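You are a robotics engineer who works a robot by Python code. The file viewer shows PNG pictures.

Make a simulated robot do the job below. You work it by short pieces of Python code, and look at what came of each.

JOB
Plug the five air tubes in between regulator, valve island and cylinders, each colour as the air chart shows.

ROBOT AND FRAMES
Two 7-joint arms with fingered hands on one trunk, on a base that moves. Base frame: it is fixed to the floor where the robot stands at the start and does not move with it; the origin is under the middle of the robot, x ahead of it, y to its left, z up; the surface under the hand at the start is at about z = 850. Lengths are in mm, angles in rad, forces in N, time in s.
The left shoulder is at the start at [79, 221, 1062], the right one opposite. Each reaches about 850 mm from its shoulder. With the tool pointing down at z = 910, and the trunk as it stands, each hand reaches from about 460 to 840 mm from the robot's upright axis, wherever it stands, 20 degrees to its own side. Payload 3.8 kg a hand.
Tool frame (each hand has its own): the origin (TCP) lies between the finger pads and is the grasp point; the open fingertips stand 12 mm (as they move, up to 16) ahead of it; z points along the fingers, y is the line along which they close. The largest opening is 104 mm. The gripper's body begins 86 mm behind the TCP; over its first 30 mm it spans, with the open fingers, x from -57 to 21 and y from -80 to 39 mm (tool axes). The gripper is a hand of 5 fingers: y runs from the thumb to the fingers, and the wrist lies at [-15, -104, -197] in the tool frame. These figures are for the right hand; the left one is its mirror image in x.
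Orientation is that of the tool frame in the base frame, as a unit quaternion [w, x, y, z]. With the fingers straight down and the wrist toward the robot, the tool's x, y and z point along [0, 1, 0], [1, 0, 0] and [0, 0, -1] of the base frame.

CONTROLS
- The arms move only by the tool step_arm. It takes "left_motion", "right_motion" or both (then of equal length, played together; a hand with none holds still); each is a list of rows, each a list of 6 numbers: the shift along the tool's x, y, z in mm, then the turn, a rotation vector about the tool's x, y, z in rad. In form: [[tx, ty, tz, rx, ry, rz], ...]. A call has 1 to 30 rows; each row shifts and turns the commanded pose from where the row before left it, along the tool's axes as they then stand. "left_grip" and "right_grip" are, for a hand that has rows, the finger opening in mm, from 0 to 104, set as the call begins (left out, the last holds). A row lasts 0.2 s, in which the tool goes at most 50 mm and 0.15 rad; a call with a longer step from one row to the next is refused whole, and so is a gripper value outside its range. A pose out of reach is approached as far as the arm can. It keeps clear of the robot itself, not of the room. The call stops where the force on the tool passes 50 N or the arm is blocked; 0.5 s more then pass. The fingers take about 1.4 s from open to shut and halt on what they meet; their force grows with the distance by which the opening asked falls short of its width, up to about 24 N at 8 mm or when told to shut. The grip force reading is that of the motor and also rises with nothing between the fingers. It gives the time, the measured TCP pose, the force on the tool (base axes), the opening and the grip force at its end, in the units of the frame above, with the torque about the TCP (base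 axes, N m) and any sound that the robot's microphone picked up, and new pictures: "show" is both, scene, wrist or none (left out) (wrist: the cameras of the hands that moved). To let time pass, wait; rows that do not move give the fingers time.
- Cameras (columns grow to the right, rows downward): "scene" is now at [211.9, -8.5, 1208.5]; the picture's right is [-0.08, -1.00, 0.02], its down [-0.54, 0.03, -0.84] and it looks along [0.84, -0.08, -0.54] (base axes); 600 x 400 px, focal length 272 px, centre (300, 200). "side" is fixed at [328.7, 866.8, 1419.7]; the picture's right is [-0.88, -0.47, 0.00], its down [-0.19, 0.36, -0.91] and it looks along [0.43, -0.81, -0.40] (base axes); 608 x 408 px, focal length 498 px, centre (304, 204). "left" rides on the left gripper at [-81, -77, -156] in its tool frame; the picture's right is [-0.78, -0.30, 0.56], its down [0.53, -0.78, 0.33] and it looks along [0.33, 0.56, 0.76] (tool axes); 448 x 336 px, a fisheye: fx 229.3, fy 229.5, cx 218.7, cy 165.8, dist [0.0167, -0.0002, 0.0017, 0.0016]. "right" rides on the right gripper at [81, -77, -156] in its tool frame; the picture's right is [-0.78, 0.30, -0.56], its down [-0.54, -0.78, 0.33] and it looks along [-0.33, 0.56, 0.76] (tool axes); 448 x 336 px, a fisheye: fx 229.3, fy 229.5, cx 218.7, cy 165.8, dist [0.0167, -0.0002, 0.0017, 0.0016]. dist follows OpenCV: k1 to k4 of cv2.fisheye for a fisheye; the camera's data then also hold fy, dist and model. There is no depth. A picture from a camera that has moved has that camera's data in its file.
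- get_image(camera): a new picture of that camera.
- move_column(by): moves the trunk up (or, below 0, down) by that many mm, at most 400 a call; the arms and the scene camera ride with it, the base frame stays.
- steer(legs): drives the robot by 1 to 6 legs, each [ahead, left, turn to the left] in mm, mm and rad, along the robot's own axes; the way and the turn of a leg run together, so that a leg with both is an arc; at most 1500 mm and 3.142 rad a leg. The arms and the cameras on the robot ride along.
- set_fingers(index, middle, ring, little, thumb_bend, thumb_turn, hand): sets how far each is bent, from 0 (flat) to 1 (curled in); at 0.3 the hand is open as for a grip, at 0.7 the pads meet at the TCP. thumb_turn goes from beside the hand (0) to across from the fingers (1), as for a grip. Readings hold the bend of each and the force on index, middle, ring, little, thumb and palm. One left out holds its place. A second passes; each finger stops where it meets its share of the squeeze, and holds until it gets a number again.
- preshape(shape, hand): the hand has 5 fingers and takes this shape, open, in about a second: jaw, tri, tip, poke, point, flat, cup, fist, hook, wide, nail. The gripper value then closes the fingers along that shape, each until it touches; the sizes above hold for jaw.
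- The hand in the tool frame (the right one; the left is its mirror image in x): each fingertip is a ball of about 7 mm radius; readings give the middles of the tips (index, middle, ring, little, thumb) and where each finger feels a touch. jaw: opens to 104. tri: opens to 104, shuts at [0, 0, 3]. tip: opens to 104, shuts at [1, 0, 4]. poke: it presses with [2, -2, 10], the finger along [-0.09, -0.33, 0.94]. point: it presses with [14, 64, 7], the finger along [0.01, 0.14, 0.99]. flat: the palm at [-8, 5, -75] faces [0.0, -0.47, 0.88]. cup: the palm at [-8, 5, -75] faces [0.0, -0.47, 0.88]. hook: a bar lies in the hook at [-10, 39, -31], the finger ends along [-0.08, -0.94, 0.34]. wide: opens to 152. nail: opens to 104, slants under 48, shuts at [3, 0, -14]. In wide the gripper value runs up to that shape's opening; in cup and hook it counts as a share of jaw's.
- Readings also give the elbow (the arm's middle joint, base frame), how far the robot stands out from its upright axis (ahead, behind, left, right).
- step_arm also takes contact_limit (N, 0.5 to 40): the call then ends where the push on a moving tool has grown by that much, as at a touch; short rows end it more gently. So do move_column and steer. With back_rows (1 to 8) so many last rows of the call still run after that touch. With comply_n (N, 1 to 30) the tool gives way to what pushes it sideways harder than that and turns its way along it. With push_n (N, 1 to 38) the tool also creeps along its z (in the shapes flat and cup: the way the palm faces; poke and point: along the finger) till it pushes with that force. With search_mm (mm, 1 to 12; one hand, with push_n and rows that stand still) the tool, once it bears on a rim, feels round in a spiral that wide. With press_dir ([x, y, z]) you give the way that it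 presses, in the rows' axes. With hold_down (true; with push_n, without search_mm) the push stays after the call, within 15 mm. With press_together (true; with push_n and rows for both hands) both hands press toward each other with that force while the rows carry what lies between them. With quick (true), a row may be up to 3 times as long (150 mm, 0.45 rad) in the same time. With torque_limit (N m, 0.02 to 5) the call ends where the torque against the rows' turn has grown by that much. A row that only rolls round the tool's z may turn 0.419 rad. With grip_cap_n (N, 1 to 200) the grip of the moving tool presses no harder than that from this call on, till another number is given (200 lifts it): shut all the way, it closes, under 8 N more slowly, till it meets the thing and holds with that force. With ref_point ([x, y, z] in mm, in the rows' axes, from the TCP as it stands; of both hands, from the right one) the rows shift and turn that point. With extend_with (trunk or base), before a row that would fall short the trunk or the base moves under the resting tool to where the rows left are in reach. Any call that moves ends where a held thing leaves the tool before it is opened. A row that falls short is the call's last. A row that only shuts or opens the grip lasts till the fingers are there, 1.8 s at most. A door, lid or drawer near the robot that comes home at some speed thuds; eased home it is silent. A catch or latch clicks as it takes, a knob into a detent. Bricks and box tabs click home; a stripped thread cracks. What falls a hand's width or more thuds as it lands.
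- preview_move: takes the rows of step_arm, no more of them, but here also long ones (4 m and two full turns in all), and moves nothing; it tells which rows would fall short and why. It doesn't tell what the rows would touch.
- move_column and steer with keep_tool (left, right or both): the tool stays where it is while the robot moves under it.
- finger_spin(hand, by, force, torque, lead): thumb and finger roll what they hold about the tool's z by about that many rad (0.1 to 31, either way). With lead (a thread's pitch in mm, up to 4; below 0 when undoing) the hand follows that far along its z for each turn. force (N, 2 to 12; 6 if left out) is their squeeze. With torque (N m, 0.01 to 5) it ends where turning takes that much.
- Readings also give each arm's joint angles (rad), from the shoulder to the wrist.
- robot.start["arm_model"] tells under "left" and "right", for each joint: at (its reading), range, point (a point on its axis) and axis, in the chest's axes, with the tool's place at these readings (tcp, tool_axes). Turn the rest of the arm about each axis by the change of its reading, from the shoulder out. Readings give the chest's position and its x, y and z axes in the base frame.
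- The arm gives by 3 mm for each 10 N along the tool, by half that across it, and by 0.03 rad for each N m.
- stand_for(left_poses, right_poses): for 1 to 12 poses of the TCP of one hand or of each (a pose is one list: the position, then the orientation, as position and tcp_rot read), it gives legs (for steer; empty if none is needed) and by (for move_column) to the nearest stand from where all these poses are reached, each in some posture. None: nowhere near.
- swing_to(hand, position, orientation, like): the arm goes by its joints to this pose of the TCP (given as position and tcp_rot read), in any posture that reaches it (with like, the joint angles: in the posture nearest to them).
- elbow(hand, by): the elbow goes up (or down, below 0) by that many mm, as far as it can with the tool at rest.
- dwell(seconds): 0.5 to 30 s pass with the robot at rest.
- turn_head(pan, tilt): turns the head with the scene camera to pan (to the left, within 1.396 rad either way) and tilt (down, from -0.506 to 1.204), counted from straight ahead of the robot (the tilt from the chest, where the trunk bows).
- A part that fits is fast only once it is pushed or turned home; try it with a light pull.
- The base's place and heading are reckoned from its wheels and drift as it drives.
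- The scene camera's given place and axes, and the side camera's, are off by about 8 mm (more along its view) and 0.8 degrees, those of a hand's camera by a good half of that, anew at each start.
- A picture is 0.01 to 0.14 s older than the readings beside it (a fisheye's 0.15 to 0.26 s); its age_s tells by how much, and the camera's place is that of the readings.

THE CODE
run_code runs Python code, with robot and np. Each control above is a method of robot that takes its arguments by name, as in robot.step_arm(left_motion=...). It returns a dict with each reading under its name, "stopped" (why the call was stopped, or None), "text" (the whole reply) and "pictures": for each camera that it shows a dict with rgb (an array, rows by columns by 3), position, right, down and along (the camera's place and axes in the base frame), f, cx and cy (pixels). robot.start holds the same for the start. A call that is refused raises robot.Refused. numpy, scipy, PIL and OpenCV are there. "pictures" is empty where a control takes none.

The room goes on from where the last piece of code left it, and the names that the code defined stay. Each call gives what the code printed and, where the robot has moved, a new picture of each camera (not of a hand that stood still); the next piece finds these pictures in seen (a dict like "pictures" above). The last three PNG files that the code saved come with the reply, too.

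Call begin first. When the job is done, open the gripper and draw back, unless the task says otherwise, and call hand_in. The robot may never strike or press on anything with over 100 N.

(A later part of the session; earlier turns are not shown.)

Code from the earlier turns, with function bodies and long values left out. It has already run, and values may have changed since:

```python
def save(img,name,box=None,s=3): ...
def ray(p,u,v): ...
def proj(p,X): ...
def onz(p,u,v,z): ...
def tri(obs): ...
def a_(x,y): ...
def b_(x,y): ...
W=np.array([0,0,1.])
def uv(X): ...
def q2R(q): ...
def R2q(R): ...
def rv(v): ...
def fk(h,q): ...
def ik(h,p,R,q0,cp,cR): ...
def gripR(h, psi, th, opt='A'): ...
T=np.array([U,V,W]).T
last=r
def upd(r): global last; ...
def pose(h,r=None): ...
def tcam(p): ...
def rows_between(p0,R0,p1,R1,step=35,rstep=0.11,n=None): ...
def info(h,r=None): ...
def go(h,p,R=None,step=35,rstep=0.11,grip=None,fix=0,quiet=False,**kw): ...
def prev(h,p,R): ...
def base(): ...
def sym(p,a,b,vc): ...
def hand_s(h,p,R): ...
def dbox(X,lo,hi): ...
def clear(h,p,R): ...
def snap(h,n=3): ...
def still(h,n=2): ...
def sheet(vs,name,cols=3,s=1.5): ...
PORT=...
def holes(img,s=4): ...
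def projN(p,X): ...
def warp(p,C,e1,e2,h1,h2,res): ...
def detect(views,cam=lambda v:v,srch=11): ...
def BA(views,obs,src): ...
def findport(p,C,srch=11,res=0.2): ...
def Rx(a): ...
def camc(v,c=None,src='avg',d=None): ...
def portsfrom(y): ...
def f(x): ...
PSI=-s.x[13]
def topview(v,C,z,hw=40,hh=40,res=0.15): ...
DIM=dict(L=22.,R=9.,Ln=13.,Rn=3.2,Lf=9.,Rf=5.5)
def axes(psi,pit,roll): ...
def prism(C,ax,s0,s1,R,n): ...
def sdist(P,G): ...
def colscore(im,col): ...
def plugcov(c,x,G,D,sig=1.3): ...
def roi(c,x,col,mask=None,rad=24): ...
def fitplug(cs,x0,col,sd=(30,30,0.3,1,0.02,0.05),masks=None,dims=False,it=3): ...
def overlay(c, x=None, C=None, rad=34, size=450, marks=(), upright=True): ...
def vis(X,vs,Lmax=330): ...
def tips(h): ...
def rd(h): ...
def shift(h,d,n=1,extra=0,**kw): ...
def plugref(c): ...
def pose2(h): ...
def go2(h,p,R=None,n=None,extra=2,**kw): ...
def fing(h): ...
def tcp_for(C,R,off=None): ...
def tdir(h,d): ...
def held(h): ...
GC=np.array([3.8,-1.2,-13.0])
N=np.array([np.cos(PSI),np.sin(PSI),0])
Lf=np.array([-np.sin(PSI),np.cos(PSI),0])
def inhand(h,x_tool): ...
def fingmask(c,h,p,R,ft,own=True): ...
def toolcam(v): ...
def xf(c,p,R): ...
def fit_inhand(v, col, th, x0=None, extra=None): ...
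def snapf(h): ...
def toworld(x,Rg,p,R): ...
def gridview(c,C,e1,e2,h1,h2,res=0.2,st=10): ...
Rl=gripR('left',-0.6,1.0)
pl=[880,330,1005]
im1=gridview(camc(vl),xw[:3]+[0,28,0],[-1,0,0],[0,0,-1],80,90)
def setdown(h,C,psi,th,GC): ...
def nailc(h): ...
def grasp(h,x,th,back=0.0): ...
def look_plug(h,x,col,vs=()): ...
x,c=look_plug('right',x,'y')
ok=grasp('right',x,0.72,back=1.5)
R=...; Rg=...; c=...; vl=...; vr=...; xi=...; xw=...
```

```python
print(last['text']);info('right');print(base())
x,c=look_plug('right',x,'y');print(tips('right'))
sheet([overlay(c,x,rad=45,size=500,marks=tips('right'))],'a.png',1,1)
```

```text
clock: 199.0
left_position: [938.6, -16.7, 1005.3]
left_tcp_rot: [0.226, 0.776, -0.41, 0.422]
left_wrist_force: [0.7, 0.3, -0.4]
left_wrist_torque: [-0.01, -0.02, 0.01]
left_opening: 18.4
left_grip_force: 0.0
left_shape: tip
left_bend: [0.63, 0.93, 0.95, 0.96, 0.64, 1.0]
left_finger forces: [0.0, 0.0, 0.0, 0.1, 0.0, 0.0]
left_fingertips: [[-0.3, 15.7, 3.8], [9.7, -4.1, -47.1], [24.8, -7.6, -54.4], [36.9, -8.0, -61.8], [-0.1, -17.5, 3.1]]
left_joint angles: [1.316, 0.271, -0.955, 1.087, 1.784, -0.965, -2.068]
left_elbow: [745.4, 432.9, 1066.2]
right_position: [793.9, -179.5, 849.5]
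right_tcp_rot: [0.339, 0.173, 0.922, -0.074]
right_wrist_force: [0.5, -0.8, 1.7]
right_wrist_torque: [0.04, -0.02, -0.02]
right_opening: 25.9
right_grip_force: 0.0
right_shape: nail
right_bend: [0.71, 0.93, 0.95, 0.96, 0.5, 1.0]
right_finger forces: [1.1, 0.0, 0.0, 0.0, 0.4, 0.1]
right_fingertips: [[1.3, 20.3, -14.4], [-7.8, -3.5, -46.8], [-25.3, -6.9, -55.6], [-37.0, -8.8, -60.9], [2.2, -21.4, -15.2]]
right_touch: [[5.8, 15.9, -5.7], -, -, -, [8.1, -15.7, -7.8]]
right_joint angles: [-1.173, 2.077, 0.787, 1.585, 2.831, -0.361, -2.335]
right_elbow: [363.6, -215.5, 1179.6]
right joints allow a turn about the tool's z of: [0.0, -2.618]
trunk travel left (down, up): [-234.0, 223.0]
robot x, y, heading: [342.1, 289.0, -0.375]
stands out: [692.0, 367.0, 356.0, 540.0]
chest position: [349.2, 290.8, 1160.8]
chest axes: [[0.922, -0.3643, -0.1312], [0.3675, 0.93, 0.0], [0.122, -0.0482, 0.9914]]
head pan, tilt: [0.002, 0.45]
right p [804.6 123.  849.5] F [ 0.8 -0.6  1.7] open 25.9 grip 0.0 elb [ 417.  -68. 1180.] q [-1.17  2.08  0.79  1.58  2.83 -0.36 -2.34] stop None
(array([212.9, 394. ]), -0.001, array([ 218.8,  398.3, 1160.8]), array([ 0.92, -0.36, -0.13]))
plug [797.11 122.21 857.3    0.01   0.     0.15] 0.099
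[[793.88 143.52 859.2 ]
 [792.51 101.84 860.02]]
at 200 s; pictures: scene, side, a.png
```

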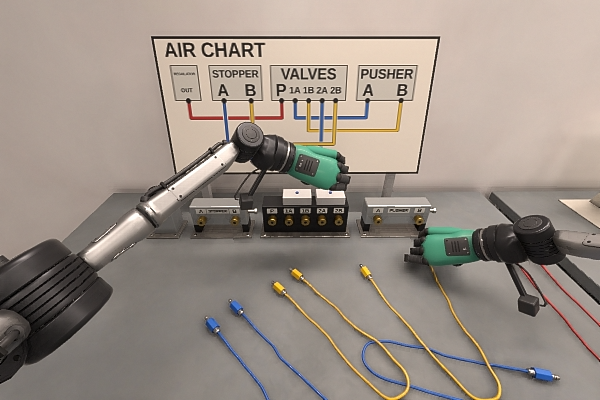

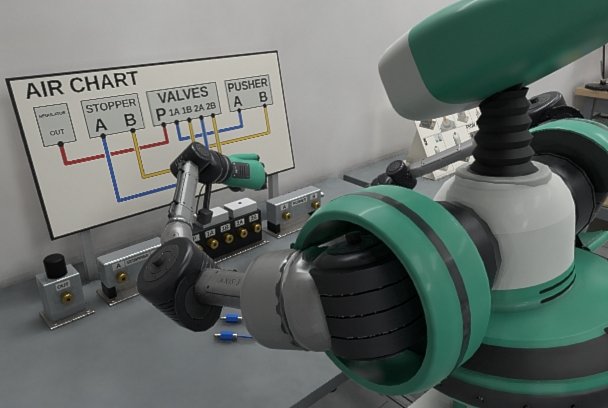

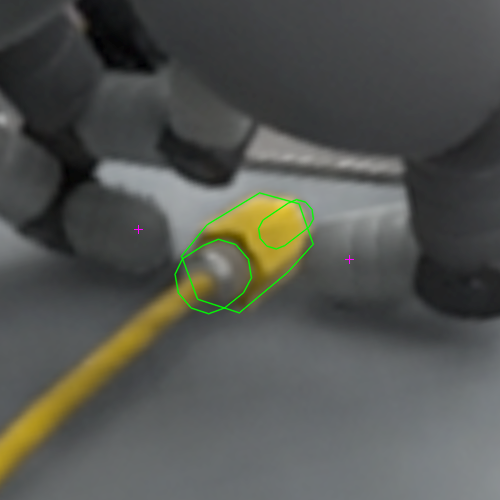

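```python
shift('right',[0,0,40],n=4)
go('left',[760,560,1030],gripR('left',-0.3,0.8))
R=gripR('right',0,0.72)
go('right',[660,100,1080],R)
def chest(): return T.T@np.array(last['chest position']),T.T@np.array(last['chest axes']).T
for p in [[660,100,1080],[805,122,850],[870,120,890],[870,394,890],[730,260,850]]:
    q,e,pts=ik('right',np.array(p,float),R,np.array([1.2,1.0,-0.9,1.7,1.9,-1.0,-1.5]),*chest());print(p,q,round(e,1),pts[3].round(0))
q,e,pts=ik('right',np.array([660,100,1080.]),R,np.array([1.2,1.0,-0.9,1.7,1.9,-1.0,-1.5]),*chest())
def swing(h,p,R,like):
    r=upd(robot.swing_to(hand=h,position=[float(a) for a in T@np.array(p,float)],orientation=R2q(T@R),like=[float(a) for a in like]));info(h);return r
swing('right',[660,100,1080],R,q);print(base())
```

```text
left p [ 758.7  559.5 1029.3] F [-0.4  0.3 -0.1] open 18.4 grip 0.0 elb [ 398.  870. 1089.] q [ 1.11  1.1  -0.81  1.88  1.85 -0.97 -1.57] stop None
right p [ 660.7   98.6 1079.8] F [ 0.  -0.9  0. ] open 25.9 grip 0.0 elb [ 272. -108. 1083.] q [-0.04  1.28  0.6   2.15  1.87 -1.2  -1.34] stop None
[660, 100, 1080] [ 1.33  1.76 -0.96  2.16  2.2  -0.9  -1.51] 0.0 [ 236. -113. 1180.]
[805, 122, 850] [ 0.9   1.12 -0.95  1.58  1.87 -0.68 -1.78] 0.0 [ 374.  -75. 1058.]
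[870, 120, 890] [ 1.08  0.93 -0.94  1.31  1.83 -0.86 -1.8 ] 0.0 [ 427.  -42. 1054.]
[870, 394, 890] [ 1.2   0.46 -1.13  1.39  1.15 -0.74 -1.04] 0.0 [ 504.   72. 1031.]
[730, 260, 850] [ 0.78  1.07 -0.97  2.02  1.15 -0.6  -1.02] 0.0 [ 370.  -67. 1035.]
right p [ 659.9   99.6 1080.3] F [ 0.8 -0.4  0.3] open 25.9 grip 0.0 elb [ 235. -115. 1188.] q [ 1.32  1.76 -0.98  2.16  2.18 -0.88 -1.52] stop None
(array([212.9, 394. ]), -0.001, array([ 219. ,  398.7, 1165.7]), array([ 0.92, -0.36, -0.13]))
at 208 s; pictures: scene, right, left, side
```

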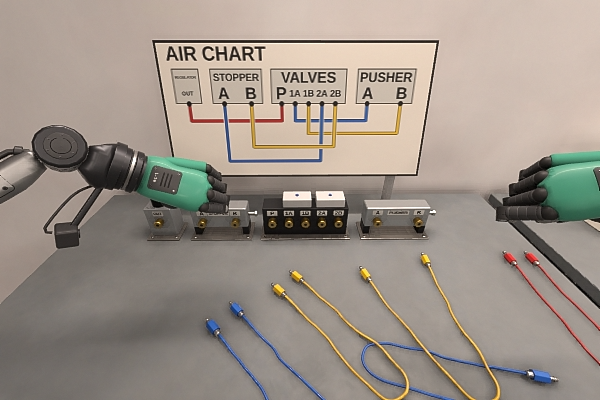

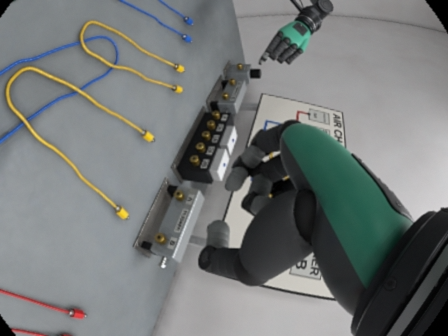

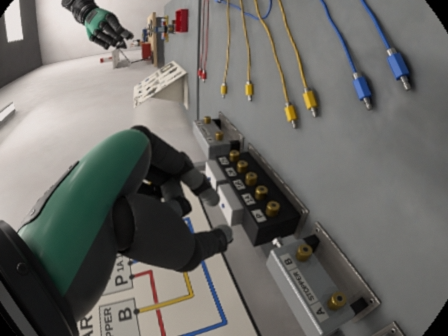

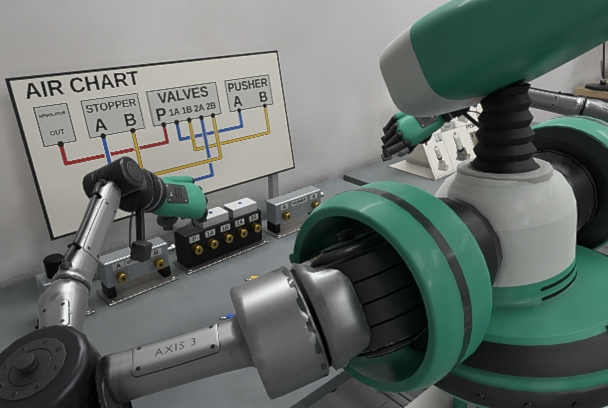

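```python
def portcheck(v,ks=None,srch=6):
    c=camc(v);out={}
    for k,X in PORT.items():
        if ks and k not in ks: continue
        d=X-c['position'];L=np.linalg.norm(d);px=proj(c,X)
        if L>360 or d[0]/L<0.5 or not(8<px[0]<440 and 8<px[1]<328): continue
        Y,s,im,q=findport(c,X,srch)
        if s>0.88: out[k]=(Y-X)[1:].round(1)
    print('port offsets (v,z)',out);return out
R=gripR('right',PSI,0.72)
go('right',tcp_for([780,122,960],R,nailc('right')),R);still('right');v1=snap('right');portcheck(v1)
go('right',tcp_for([796,122,885],R,nailc('right')),R)
x,c=look_plug('right',x,'y',[v1])
ok=grasp('right',x,0.72,back=1.5);print(ok)
if ok:
    go('right',tcp_for(PORT['PB']-N*(24+40),R,GC),R,step=8);fing('right')
    Rl=gripR('left',-0.6,1.0);go('left',[870,300,1005],Rl)
    still('right');vr=snapf('right');vl=snap('left')
    xi,e,c,Rg,mid=fit_inhand(vr,'y',0.72);print(xi,e,mid)
    xw=toworld(xi,Rg,*pose2('right'));print(xw)
    sheet([overlay(c,xi,rad=28,size=500),overlay(camc(vl),xw,rad=40,size=500)],'a.png',2,1)
```

```text
right p [790.7 122.4 950.5] F [ 0.  -0.6  1. ] open 25.9 grip 0.1 elb [ 364.  -93. 1106.] q [ 1.17  1.27 -1.06  1.74  1.92 -0.78 -1.62] stop None
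port offsets (v,z) {'PA': array([-1.2,  0. ]), 'PB': array([-1.2,  0.2])}
right p [807.8 123.3 874.2] F [-0.5  0.4  0. ] open 25.9 grip 0.0 elb [ 380.  -81. 1081.] q [ 1.09  1.18 -1.12  1.61  1.96 -0.67 -1.78] stop None
plug [796.02 120.77 857.29   0.01   0.     0.05] 0.091
err [-0.7  -1.35 -0.35]
right open 25.9 grip 0.1 ff [0.4, 0.0, 0.0, 0.0, 0.9, 0.0] tips [1.4, 20.7, -13.9] [2.2, -21.4, -15.2] touch [[6.1, 15.8, -5.0], None, None, None, [8.1, -15.5, -7.7]] F [-0.2  0.1  1.7] []
[858.3 858.7] stopped in row 12 (right hand): the force on the tool changed by as much as was asked; the commanded pose now lies on the row's line, as far along as the tool got
right open 11.6 grip 5.1 ff [5.8, 0.1, 0.0, 0.0, 5.5, 0.0] tips [3.5, 12.0, -14.2] [3.3, -14.6, -15.9] touch [[2.4, 7.1, -12.2], None, None, None, [4.3, -8.8, -12.4]] F [0.9 1.1 1.4] []
right open 11.6 grip 2.9 ff [2.8, 0.1, 0.0, 0.1, 2.4, 0.1] tips [3.7, 12.7, -13.5] [2.0, -14.9, -15.6] touch [[3.8, 7.9, -12.9], None, None, None, [3.4, -8.7, -13.1]] F [-0.8  0.3 -0.1] []
right open 9.3 grip 10.2 ff [9.5, 0.1, 0.0, 0.1, 9.4, 0.0] tips [4.2, 11.4, -14.8] [2.6, -14.3, -14.5] touch [[3.2, 6.2, -11.5], None, None, None, [3.4, -9.1, -11.9]] F [-0.7 -0.2  0.1] []
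True
right p [821.2 123.3 891.5] F [-0.3  0.2  0.4] open 9.3 grip 10.7 elb [ 388.  -76. 1084.] q [ 1.11  1.14 -1.09  1.57  1.94 -0.72 -1.75] stop None
right open 9.3 grip 10.7 ff [9.5, 0.1, 0.0, 0.0, 9.2, 0.0] tips [4.2, 11.4, -14.8] [2.6, -14.3, -14.5] touch [[3.2, 5.9, -11.5], None, None, None, [3.1, -9.1, -11.9]] F [-0.3  0.2  0.4] []
left p [ 867.9  297.8 1006.3] F [ 0.4  0.1 -0.5] open 18.4 grip 0.0 elb [ 537.  663. 1059.] q [ 1.33  0.24 -0.98  1.13  1.73 -0.92 -1.98] stop None
[-9.31 -1.19  7.11 -0.01  0.13  0.19] 0.0778278368605429 [-13.09  -1.2    9.01]
[812.03 121.78 898.74  -0.     0.14   0.2 ]
at 227 s; pictures: scene, right, left, side, a.png
```

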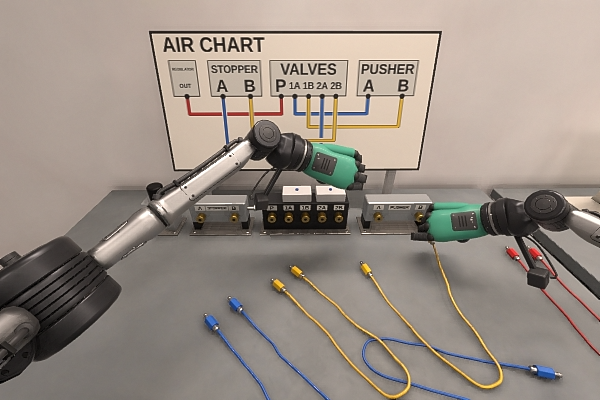

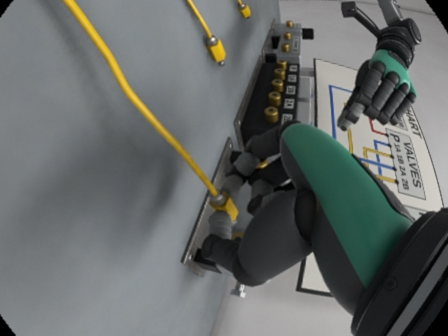

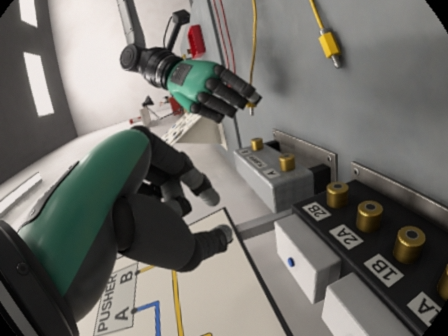

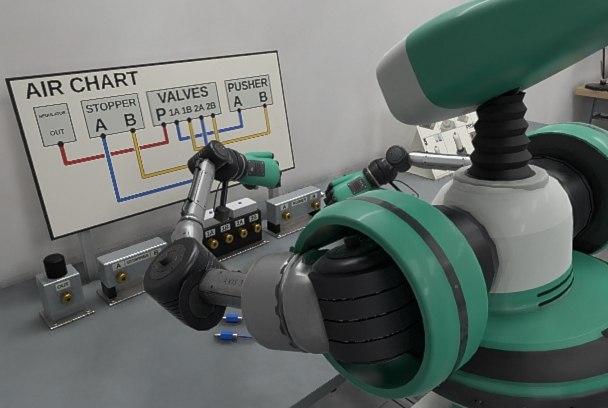

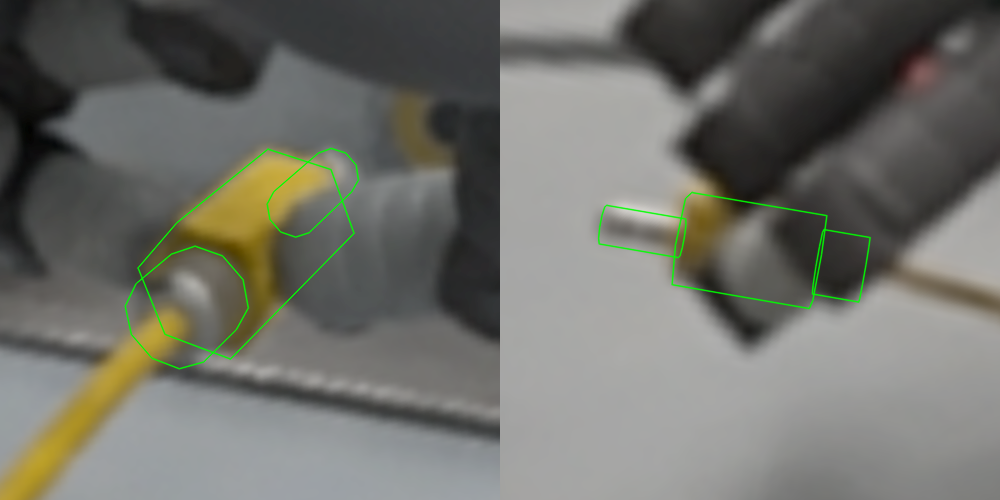

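```python
PORT['PB']=PORT['PB']+[0,-0.6,0];PORT['PA']=PORT['PA']+[0,-0.6,0]
NOSE=DIM['L']/2+DIM['Ln']
def intool(xi,Rg):
    a=axes(*xi[3:6])[0];return Rg.T@(xi[:3]+NOSE*a),Rg.T@a   # nose tip, axis in tool frame
def aimR(h,a_t,roll=0.0,pitch=0.0):
    # tool attitude that puts tool-frame axis a_t along N, the pinch line level (+roll about N)
    y=np.array([0,1.,0]);y=y-a_t*(y@a_t);y/=np.linalg.norm(y)
    Bt=np.array([a_t,y,np.cross(a_t,y)]).T
    yw=rv(N*roll)@(Lf if h=='right' else -Lf)
    Bw=rv(-Lf*pitch)@np.array([N,yw,np.cross(N,yw)]).T
    return Bw@Bt.T
def nose_err(h,key,tip_t,a_t):
    p,R=pose2(h);d=p+R@tip_t-PORT[key];a=R@a_t
    return np.array([d@N,d@Lf,d[2]]),np.array([a@Lf,a[2]])
def aim(h,key,tip_t,a_t,gap,roll=0.0,tol=0.6,it=3):
    R=aimR(h,a_t,roll)
    go2(h,PORT[key]-N*gap-R@tip_t,R,extra=3)
    for i in range(it):
        e,a=nose_err(h,key,tip_t,a_t);print('nose err',e.round(2),a.round(3))
        if np.hypot(e[1],e[2])<tol: break
        shift(h,-(e[1]*Lf+e[2]*W)*0.8,extra=3)
    return R
def both(h,key,col,th,x0=None,other=True,rad=30):
    o='left' if h=='right' else 'right'
    v=snapf(h);xi,e,c,Rg,mid=fit_inhand(v,col,th,x0);p,R=pose2(h);xw=toworld(xi,Rg,p,R)
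    tip_t,a_t=intool(xi,Rg);er=nose_err(h,key,tip_t,a_t)
    print('inhand',xi,round(e,3),'mid',mid,'nose err',er[0].round(2),er[1].round(3))
    cw=xf(toolcam(v),p,R);portcheck(v)
    ims=[overlay(cw,xw,C=xw[:3]+N*12,rad=rad,size=560,marks=[PORT[key]])]
    if other:
        still(o,1);vo=snap(o);ims.append(overlay(camc(vo),xw,C=xw[:3]+N*18,rad=rad,size=560,marks=[PORT[key]]))
    sheet(ims,'a.png',len(ims),1)
    return xi,tip_t,a_t
tip_t,a_t=intool(xi,Rg)
aim('right','PB',tip_t,a_t,8)
xi,tip_t,a_t=both('right','PB','y',0.72,xi)
```

```text
nose err [-7.38 -1.06  0.2 ] [-0. -0.]
nose err [-8.15  0.37 -0.83] [-0.  0.]
nose err [-7.38 -0.93  1.12] [-0.  0.]
inhand [-9.19 -1.16  7.11 -0.03  0.19  0.16] 0.144 mid [-13.09  -1.2    9.01] nose err [-7.26  1.27  0.61] [-0.02  0.05]
port offsets (v,z) {'B2': array([ 1. , -0.2])}
at 231 s; pictures: scene, right, side, a.png
```

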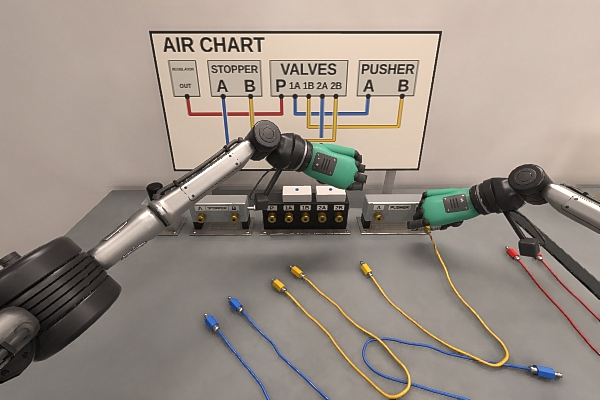

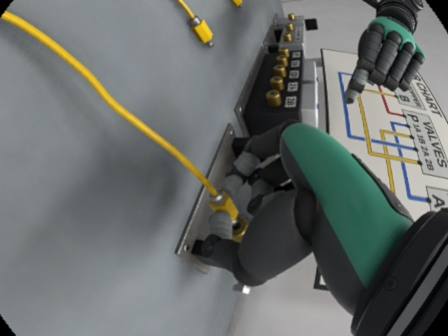

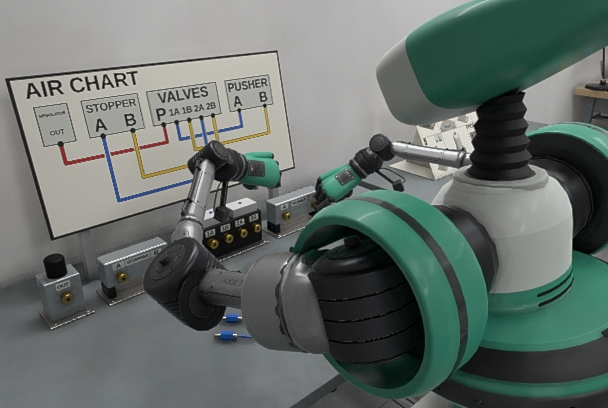

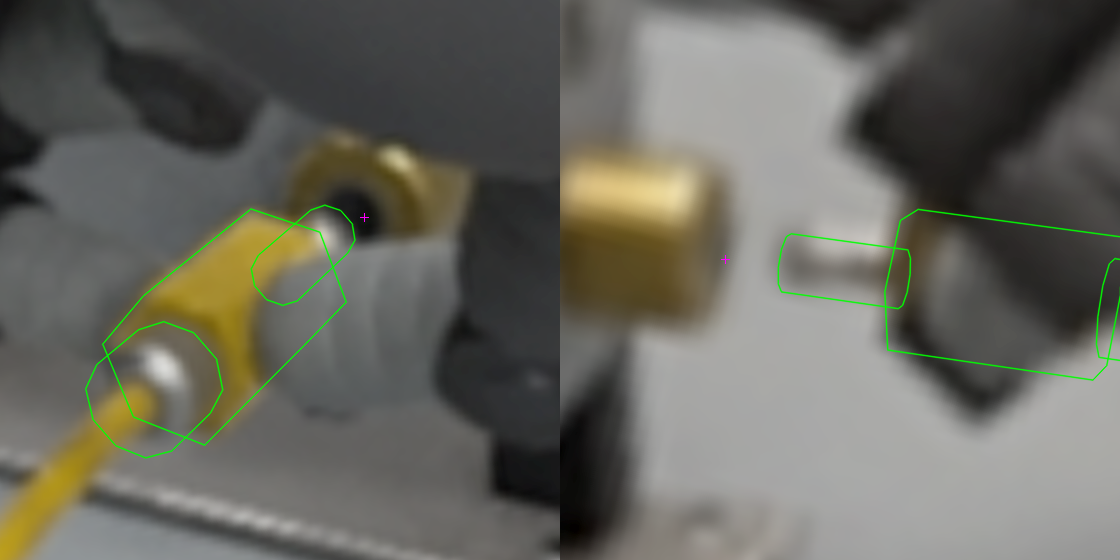

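```python
xi=np.array([-9.31,-1.19,7.11,-0.01,0.13,0.19]);tip_t,a_t=intool(xi,gripR('right',0,0.72))
def rep(h,key):
    e,a=nose_err(h,key,tip_t,a_t)
    F=T.T@np.array(last.get(h+'_mean force',last[h+'_wrist_force']))
    extra=[l for l in last['text'].split('\n') if not (l.startswith(('left','right','clock','trunk','robot x','stands','chest','head')))]
    print('nose',e.round(1),'F',F.round(1),'open',last[h+'_opening'],'ff',last[h+'_finger forces'],extra)
def view2(h,key,rad=30,name='a.png'):
    o='left' if h=='right' else 'right'
    v=snapf(h);p,R=pose2(h);cw=xf(toolcam(v),p,R)
    a=R@a_t;C=p+R@tip_t-a*NOSE;xw=np.r_[C,np.arctan2(a[1],a[0]),np.arcsin(a[2]),0]
    vo=snap(o)
    sheet([overlay(cw,xw,C=C+N*10,rad=rad,size=560,marks=[PORT[key]]),overlay(camc(vo),xw,C=C+N*15,rad=rad,size=560,marks=[PORT[key]])],name,2,1)
r=shift('right',N*22,n=22,contact_limit=4);rep('right','PB')
view2('right','PB')
```

```text
nose [ 3.6 -0.1 -2.2] F [-1.6  0.6 -2.2] open 7.3 ff [19.6, 0.0, 0.0, 0.0, 19.6, 0.0] ["stopped in row 15 (right hand): the force on the tool changed by as much as was asked; the commanded pose now lies on the row's line, as far along as the tool got"]
at 235 s; pictures: scene, right, side, a.png
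```

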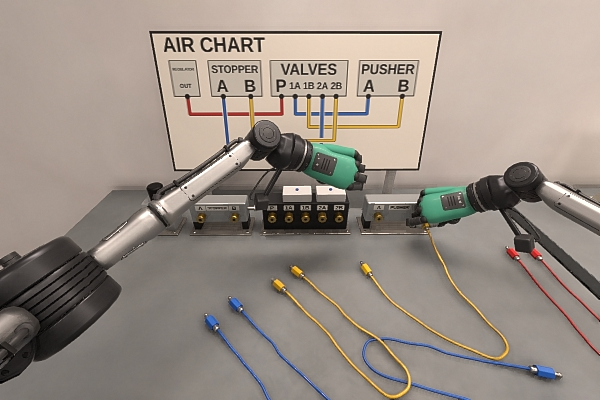

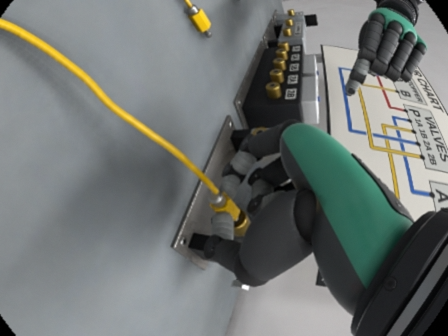

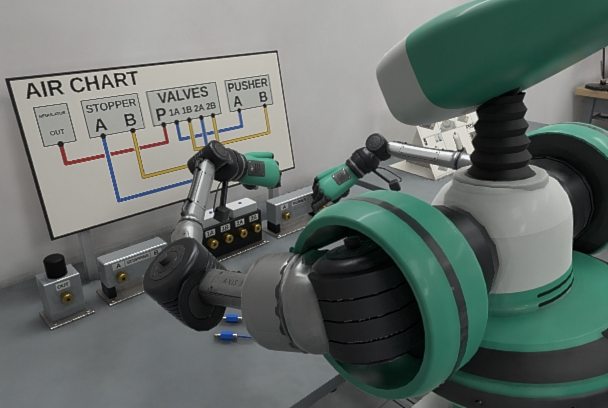

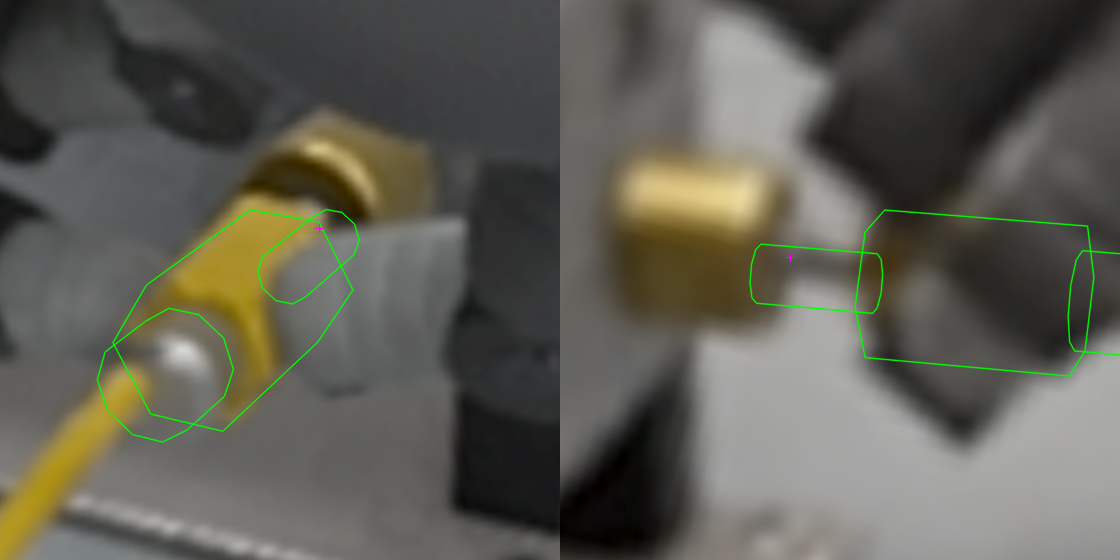

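```python
r=shift('right',W*2.0,n=2,extra=3);rep('right','PB')
r=shift('right',N*12,n=16,contact_limit=10);rep('right','PB')
view2('right','PB')
```

```text
nose [ 3.3  1.1 -1.1] F [-1.4  3.  -3.7] open 7.3 ff [21.7, 0.1, 0.0, 0.0, 22.0, 0.0] []
nose [ 8.7  2.2 -1.4] F [-4.   1.3 -2.8] open 7.7 ff [21.8, 0.0, 0.0, 0.0, 24.3, 0.0] ["stopped in row 15 (right hand): the force on the tool changed by as much as was asked; the commanded pose now lies on the row's line, as far along as the tool got"]
at 239 s; pictures: scene, right, side, a.png
```

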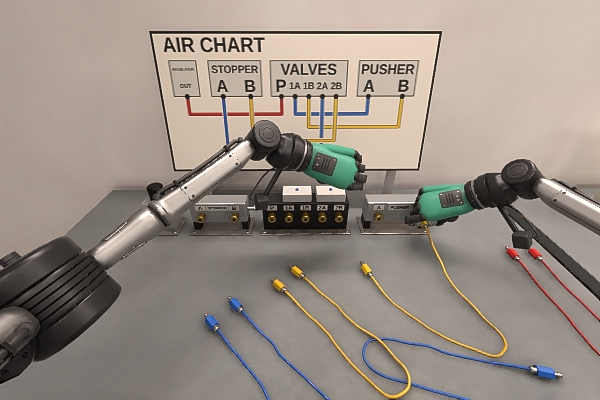

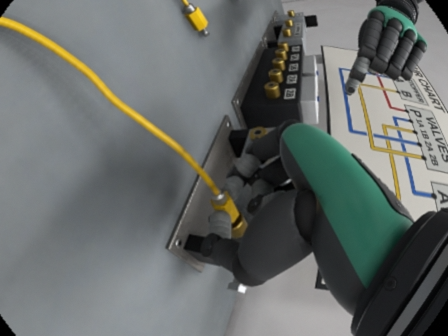

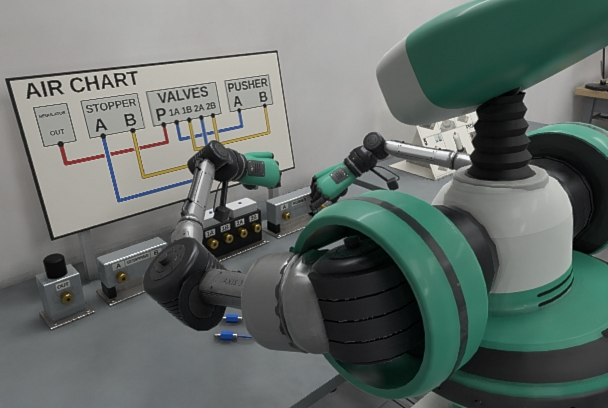

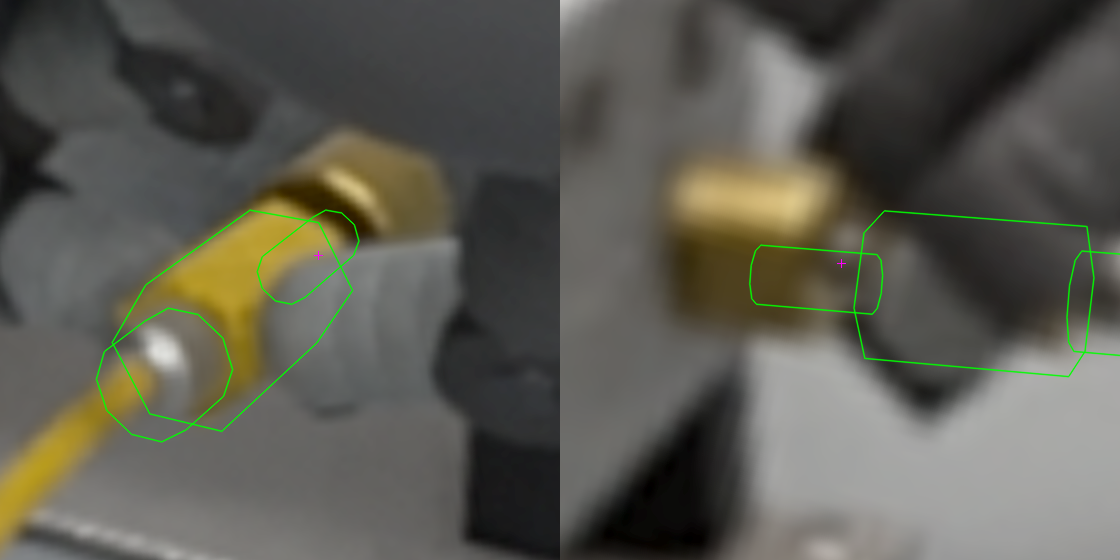

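```python
fing('right');print(last['right_wrist_torque'])
def portmask(c,keys_):
    H,Wd=c['rgb'].shape[:2];G=np.stack(np.meshgrid(np.arange(Wd),np.arange(H)),-1).reshape(-1,2).astype(float)
    m=np.zeros(H*Wd,bool)
    for k in keys_: m|=sdist(projN(c,prism(PORT[k],axes(PSI,0,0),-1,17,11,12)),G)>0
    return m.reshape(H,Wd)
still('right');vr=snapf('right');vl=snap('left');p,R=pose2('right');cw=xf(toolcam(vr),p,R)
m=fingmask(cw,'right',p,R,vr['ft'])|portmask(cw,['PB'])
mid=p+R@np.mean(np.array(vr['ft'])[[0,4]],0)
x0=np.r_[PORT['PB']-N*16,PSI,0,0.2];x0[1]=mid[1]
xw,e=fitplug([cw],x0,'y',sd=(4,0.15,3,0.15,0.3,1),masks=[m]);print(xw,e,xw[:3]-PORT['PB'],mid-PORT['PB'])
sheet([overlay(cw,xw,C=xw[:3]+N*5,rad=26,size=600,marks=[PORT['PB']]),overlay(cw,None,C=xw[:3]+N*5,rad=26,size=600),overlay(camc(vl),xw,C=xw[:3]+N*10,rad=36,size=600,marks=[PORT['PB']]),overlay(camc(vl),None,C=xw[:3]+N*10,rad=36,size=600)],'a.png',2,1)
```

```text
right open 7.7 grip 23.8 ff [21.8, 0.0, 0.0, 0.0, 24.3, 0.0] tips [3.0, 9.1, -14.5] [4.4, -14.9, -15.4] touch [[0.6, 4.8, -10.5], None, None, None, [2.8, -9.4, -12.8]] F [-4.   1.3 -2.8] []
[0.01, -0.02, 0.03]
[858.92 118.8  902.02  -0.18   0.14   0.26] 0.06555023097663572 [-15.13  -0.15   1.71] [-18.48  -0.16   1.21]
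at 240 s; pictures: scene, side, a.png
```

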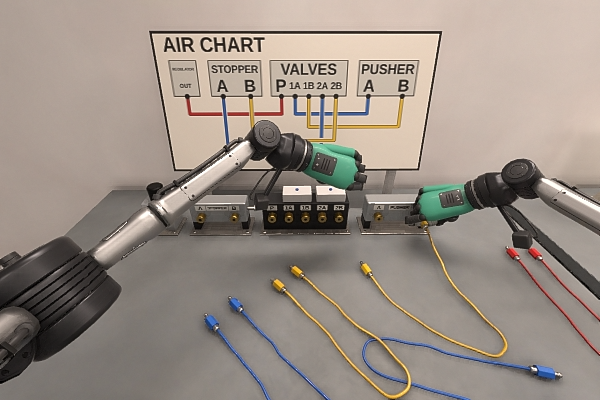

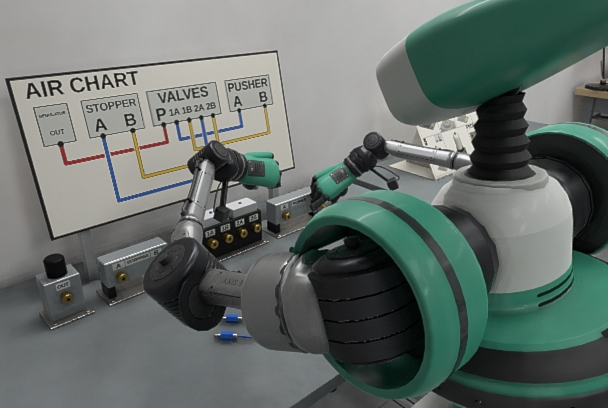

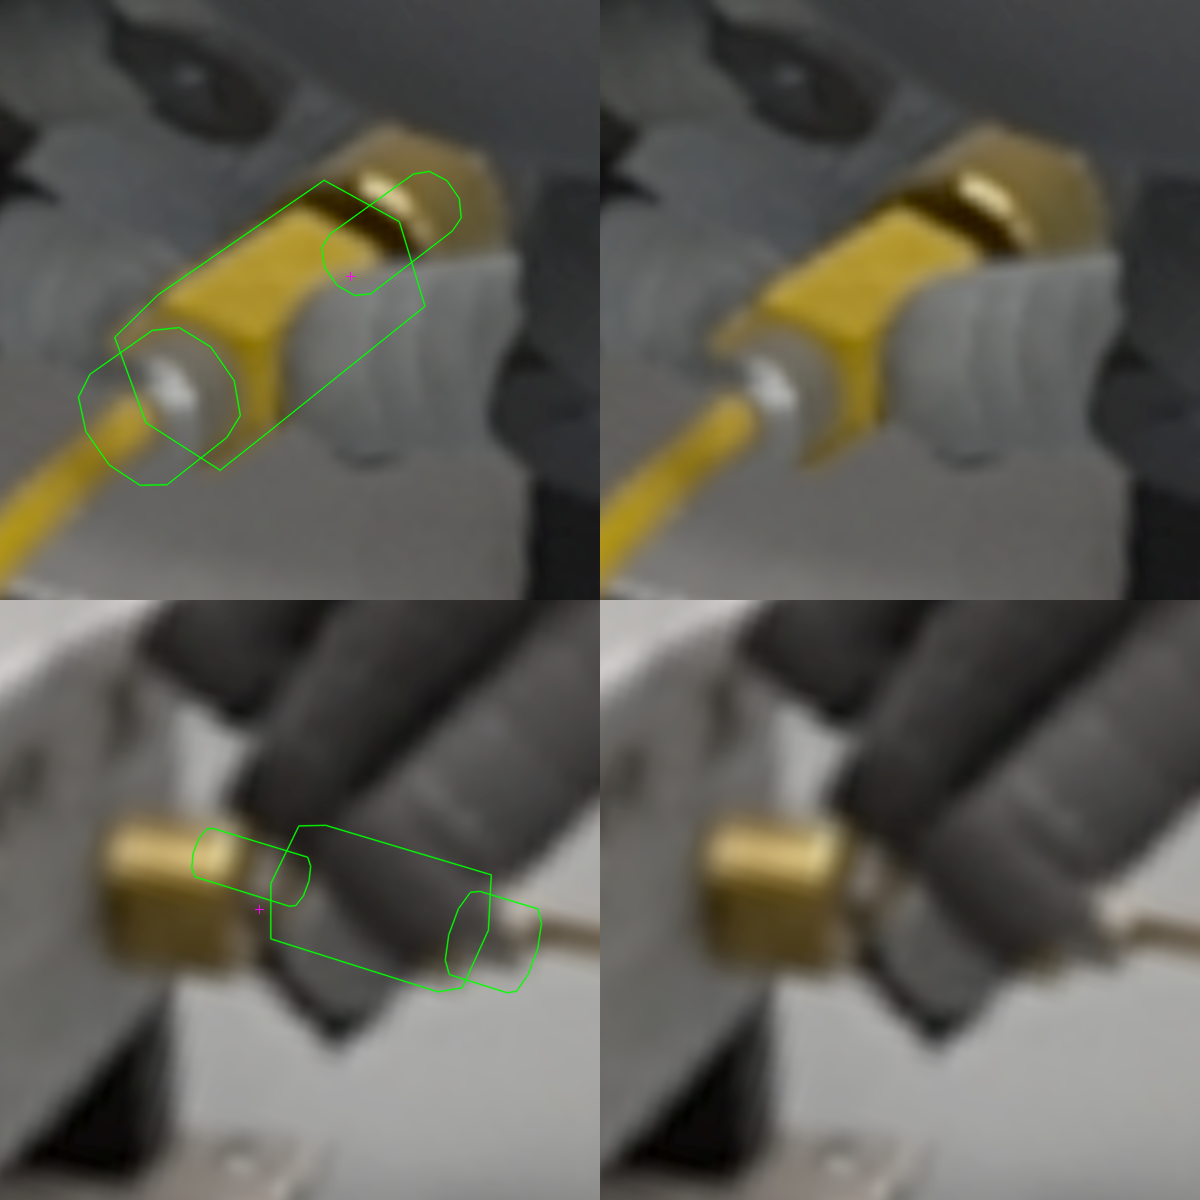

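```python
def turn_about(h,C,w,d=(0,0,0),n=4,extra=4,**kw):
    p,R=pose2(h);Q=rv(w)
    rows=rows_between(p,R,C+Q@(p-C)+np.array(d,float),Q@R,n=n)
    return upd(robot.step_arm(**{h+'_motion':rows+[[0]*6]*extra},**kw))
def ft(h):
    F=T.T@np.array(last.get(h+'_mean force',last[h+'_wrist_force']));M=T.T@np.array(last[h+'_wrist_torque'])
    extra=[l for l in last['text'].split('\n') if not (l.startswith(('left','right','clock','trunk','robot x','stands','chest','head')))]
    print('F',F.round(1),'M',M.round(2),'ff',last[h+'_finger forces'][0],last[h+'_finger forces'][4],'mid',(tips(h).mean(0)).round(1),extra)
still('right',5);ft('right')
C=PORT['PB']-N*15
turn_about('right',C,W*0.05+Lf*0.04);ft('right')
turn_about('right',C,W*0.05+Lf*0.04);ft('right')
def show(h,key,rad=26):
    o='left' if h=='right' else 'right'
    v=snapf(h);p,R=pose2(h);cw=xf(toolcam(v),p,R);vo=camc(snap(o))
    xw=np.r_[PORT[key]-N*11.1,PSI,0,0]
    sheet([overlay(cw,xw,C=xw[:3],rad=rad,size=560,marks=[PORT[key]]),overlay(vo,xw,C=xw[:3],rad=rad+10,size=560,marks=[PORT[key]])],'a.png',2,1)
show('right','PB')
```

```text
F [-4.   2.2 -3.4] M [ 0.04 -0.02  0.  ] ff 22.1 24.3 mid [855.6 119.2 900.7] []
F [-3.9  1.6 -3.2] M [-0.04 -0.04 -0.03] ff 21.7 25.0 mid [856.  116.9 902.1] []
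F [-4.7  0.5 -3.9] M [ 0.01 -0.04 -0.07] ff 20.7 23.1 mid [857.  116.5 903.2] []
at 245 s; pictures: scene, right, side, a.png
```

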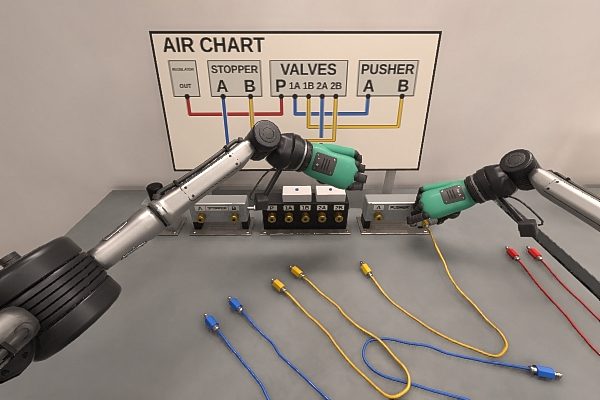

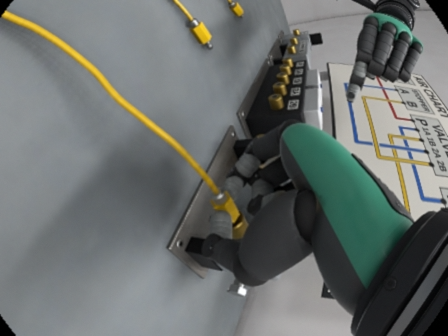

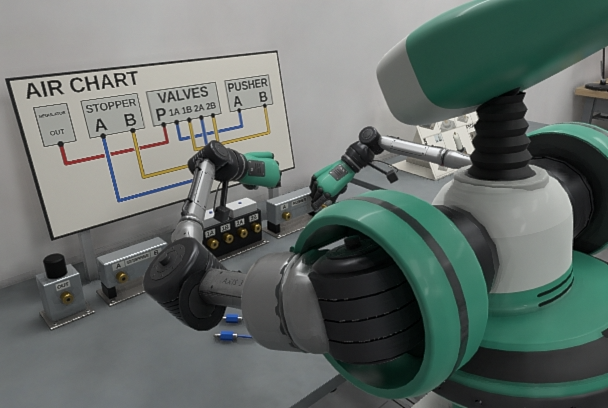

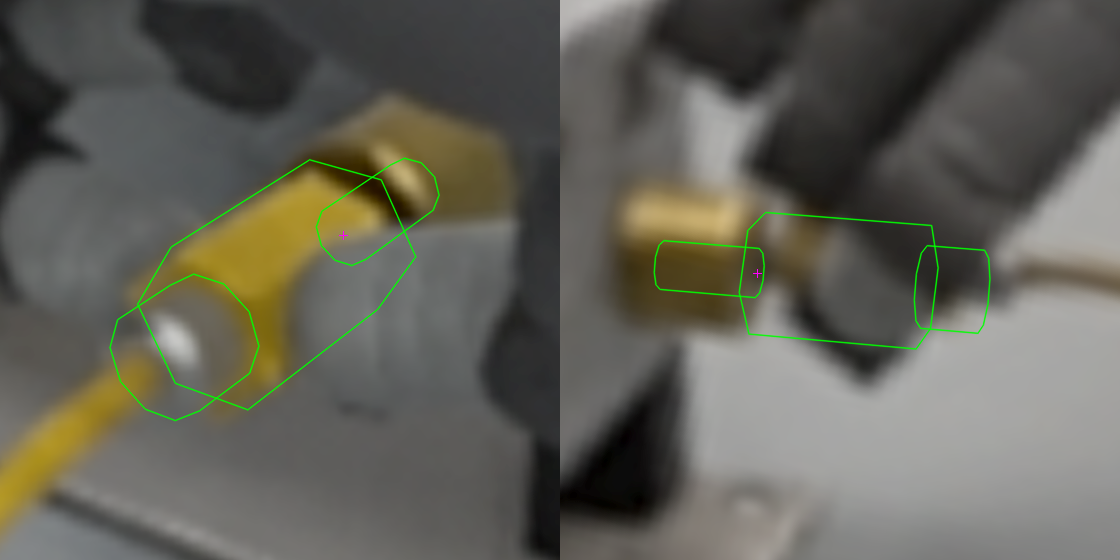

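```python
shift('right',-W*1.5,n=2,extra=4);ft('right')
shift('right',-W*1.0,n=2,extra=4);ft('right')
r=shift('right',N*10,n=14,contact_limit=14);ft('right');fing('right')
show('right','PB')
```

```text
F [-5.1 -1.5 -1.2] M [-0.   -0.04 -0.05] ff 20.1 23.4 mid [857.  116.5 902.7] []
F [-6.8 -1.9 -1.2] M [ 0.04 -0.04 -0.07] ff 20.5 24.3 mid [856.2 117.1 901. ] []
F [-13.3  -0.1  -3.5] M [ 0.03 -0.12 -0.05] ff 23.2 26.0 mid [862.2 116.6 899.6] ['heard: snap']
right open 7.6 grip 23.9 ff [23.2, 0.1, 0.1, 0.0, 26.0, 0.0] tips [3.0, 9.1, -14.5] [2.8, -13.2, -15.6] touch [[1.6, 5.5, -12.0], None, None, None, [1.8, -8.2, -10.7]] F [-13.3  -0.1  -3.5] ['heard: snap']
at 250 s; pictures: scene, right, side, a.png
```

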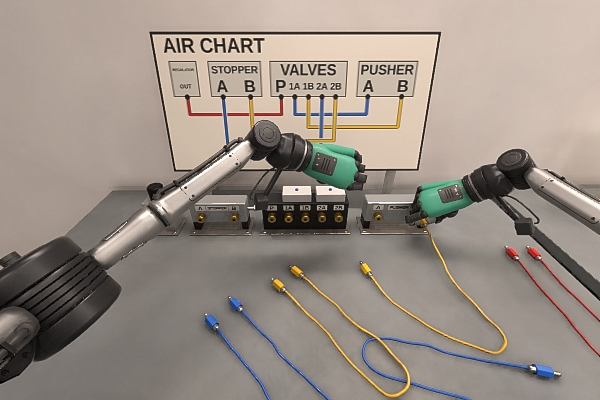

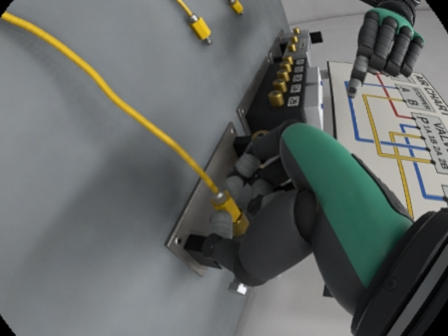

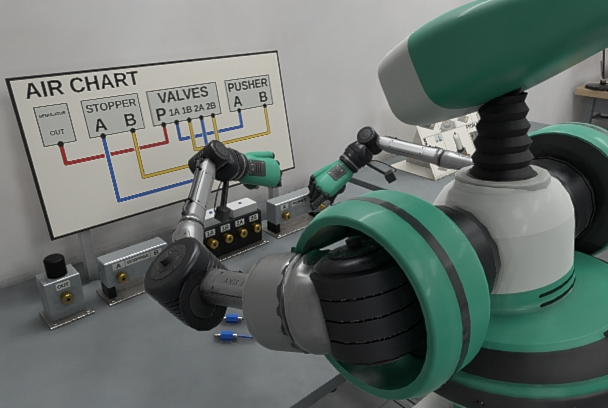

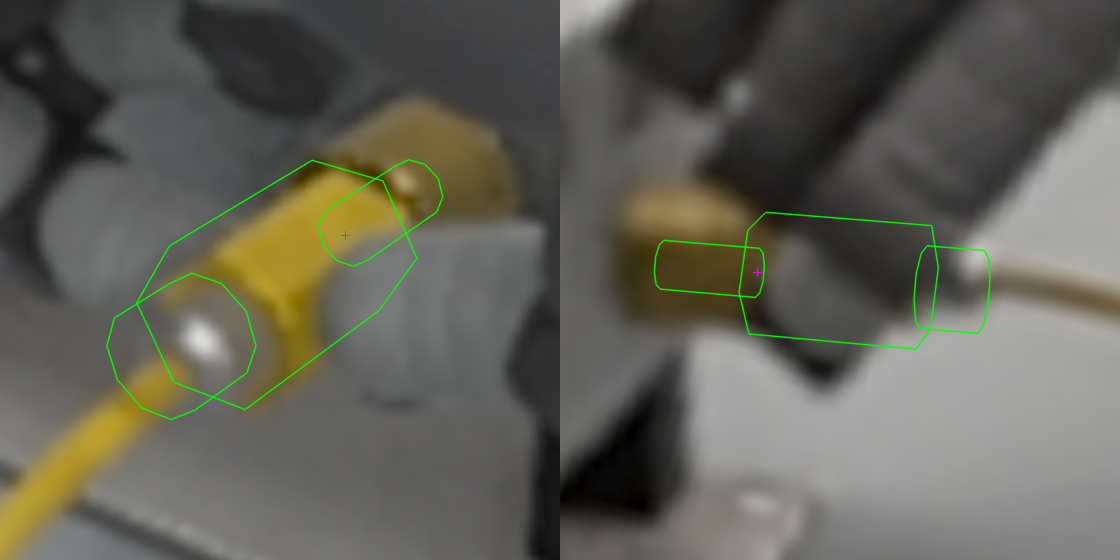

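```python
def Fn(h): return (T.T@np.array(last.get(h+'_mean force',last[h+'_wrist_force'])))@N
def pulltest(h,target=3.0,maxd=12):
    d=0;still(h,3)
    while Fn(h)<target and d<maxd:
        s=float(np.clip((target+0.7-Fn(h))*0.3,0.7,2.5));shift(h,-N*s,n=2,extra=3);d+=s
        print('back',round(d,1),'F',round(Fn(h),1),end='; ')
    ok=Fn(h)>=target;print('HOLDS' if ok else 'NOT HOLDING');ft(h)
    if ok: shift(h,N*0.3*Fn(h),n=1,extra=2)
    return ok
ok=pulltest('right')
if ok:
    upd(robot.step_arm(right_motion=[[0]*6]*7,right_grip=24));fing('right')
    r=shift('right',W*22-N*6,n=8,contact_limit=4);ft('right')
    if not r['stopped']: go('right',pose('right')[0]+W*40-N*40)
    show('right','PB',35)
```

```text
back 2.5 F -10.8; back 5.0 F -3.7; back 7.2 F -0.5; back 8.5 F 2.4; back 9.2 F 2.4; back 9.9 F 5.0; HOLDS
F [ 5.  -1.5 -3.2] M [ 0.05  0.1  -0.08] ff 19.0 27.2 mid [861.4 117.9 900.1] []
right open 23.7 grip 0.1 ff [0.0, 0.1, 0.0, 0.0, 0.1, 0.0] tips [3.2, 20.2, -12.7] [1.5, -20.0, -14.6] touch None F [-0.3 -1.   0.3] []
F [ 0.1 -0.9 -0.1] M [-0.03  0.02  0.02] ff 0.0 0.0 mid [853.5 120.4 923.3] []
right p [822.6 119.  951.9] F [ 0.3 -0.5 -1.2] open 23.7 grip 0.1 elb [ 432.  -54. 1097.] q [ 1.33  1.   -1.06  1.35  1.96 -1.18 -1.69] stop None
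at 264 s; pictures: scene, right, side, a.png
```

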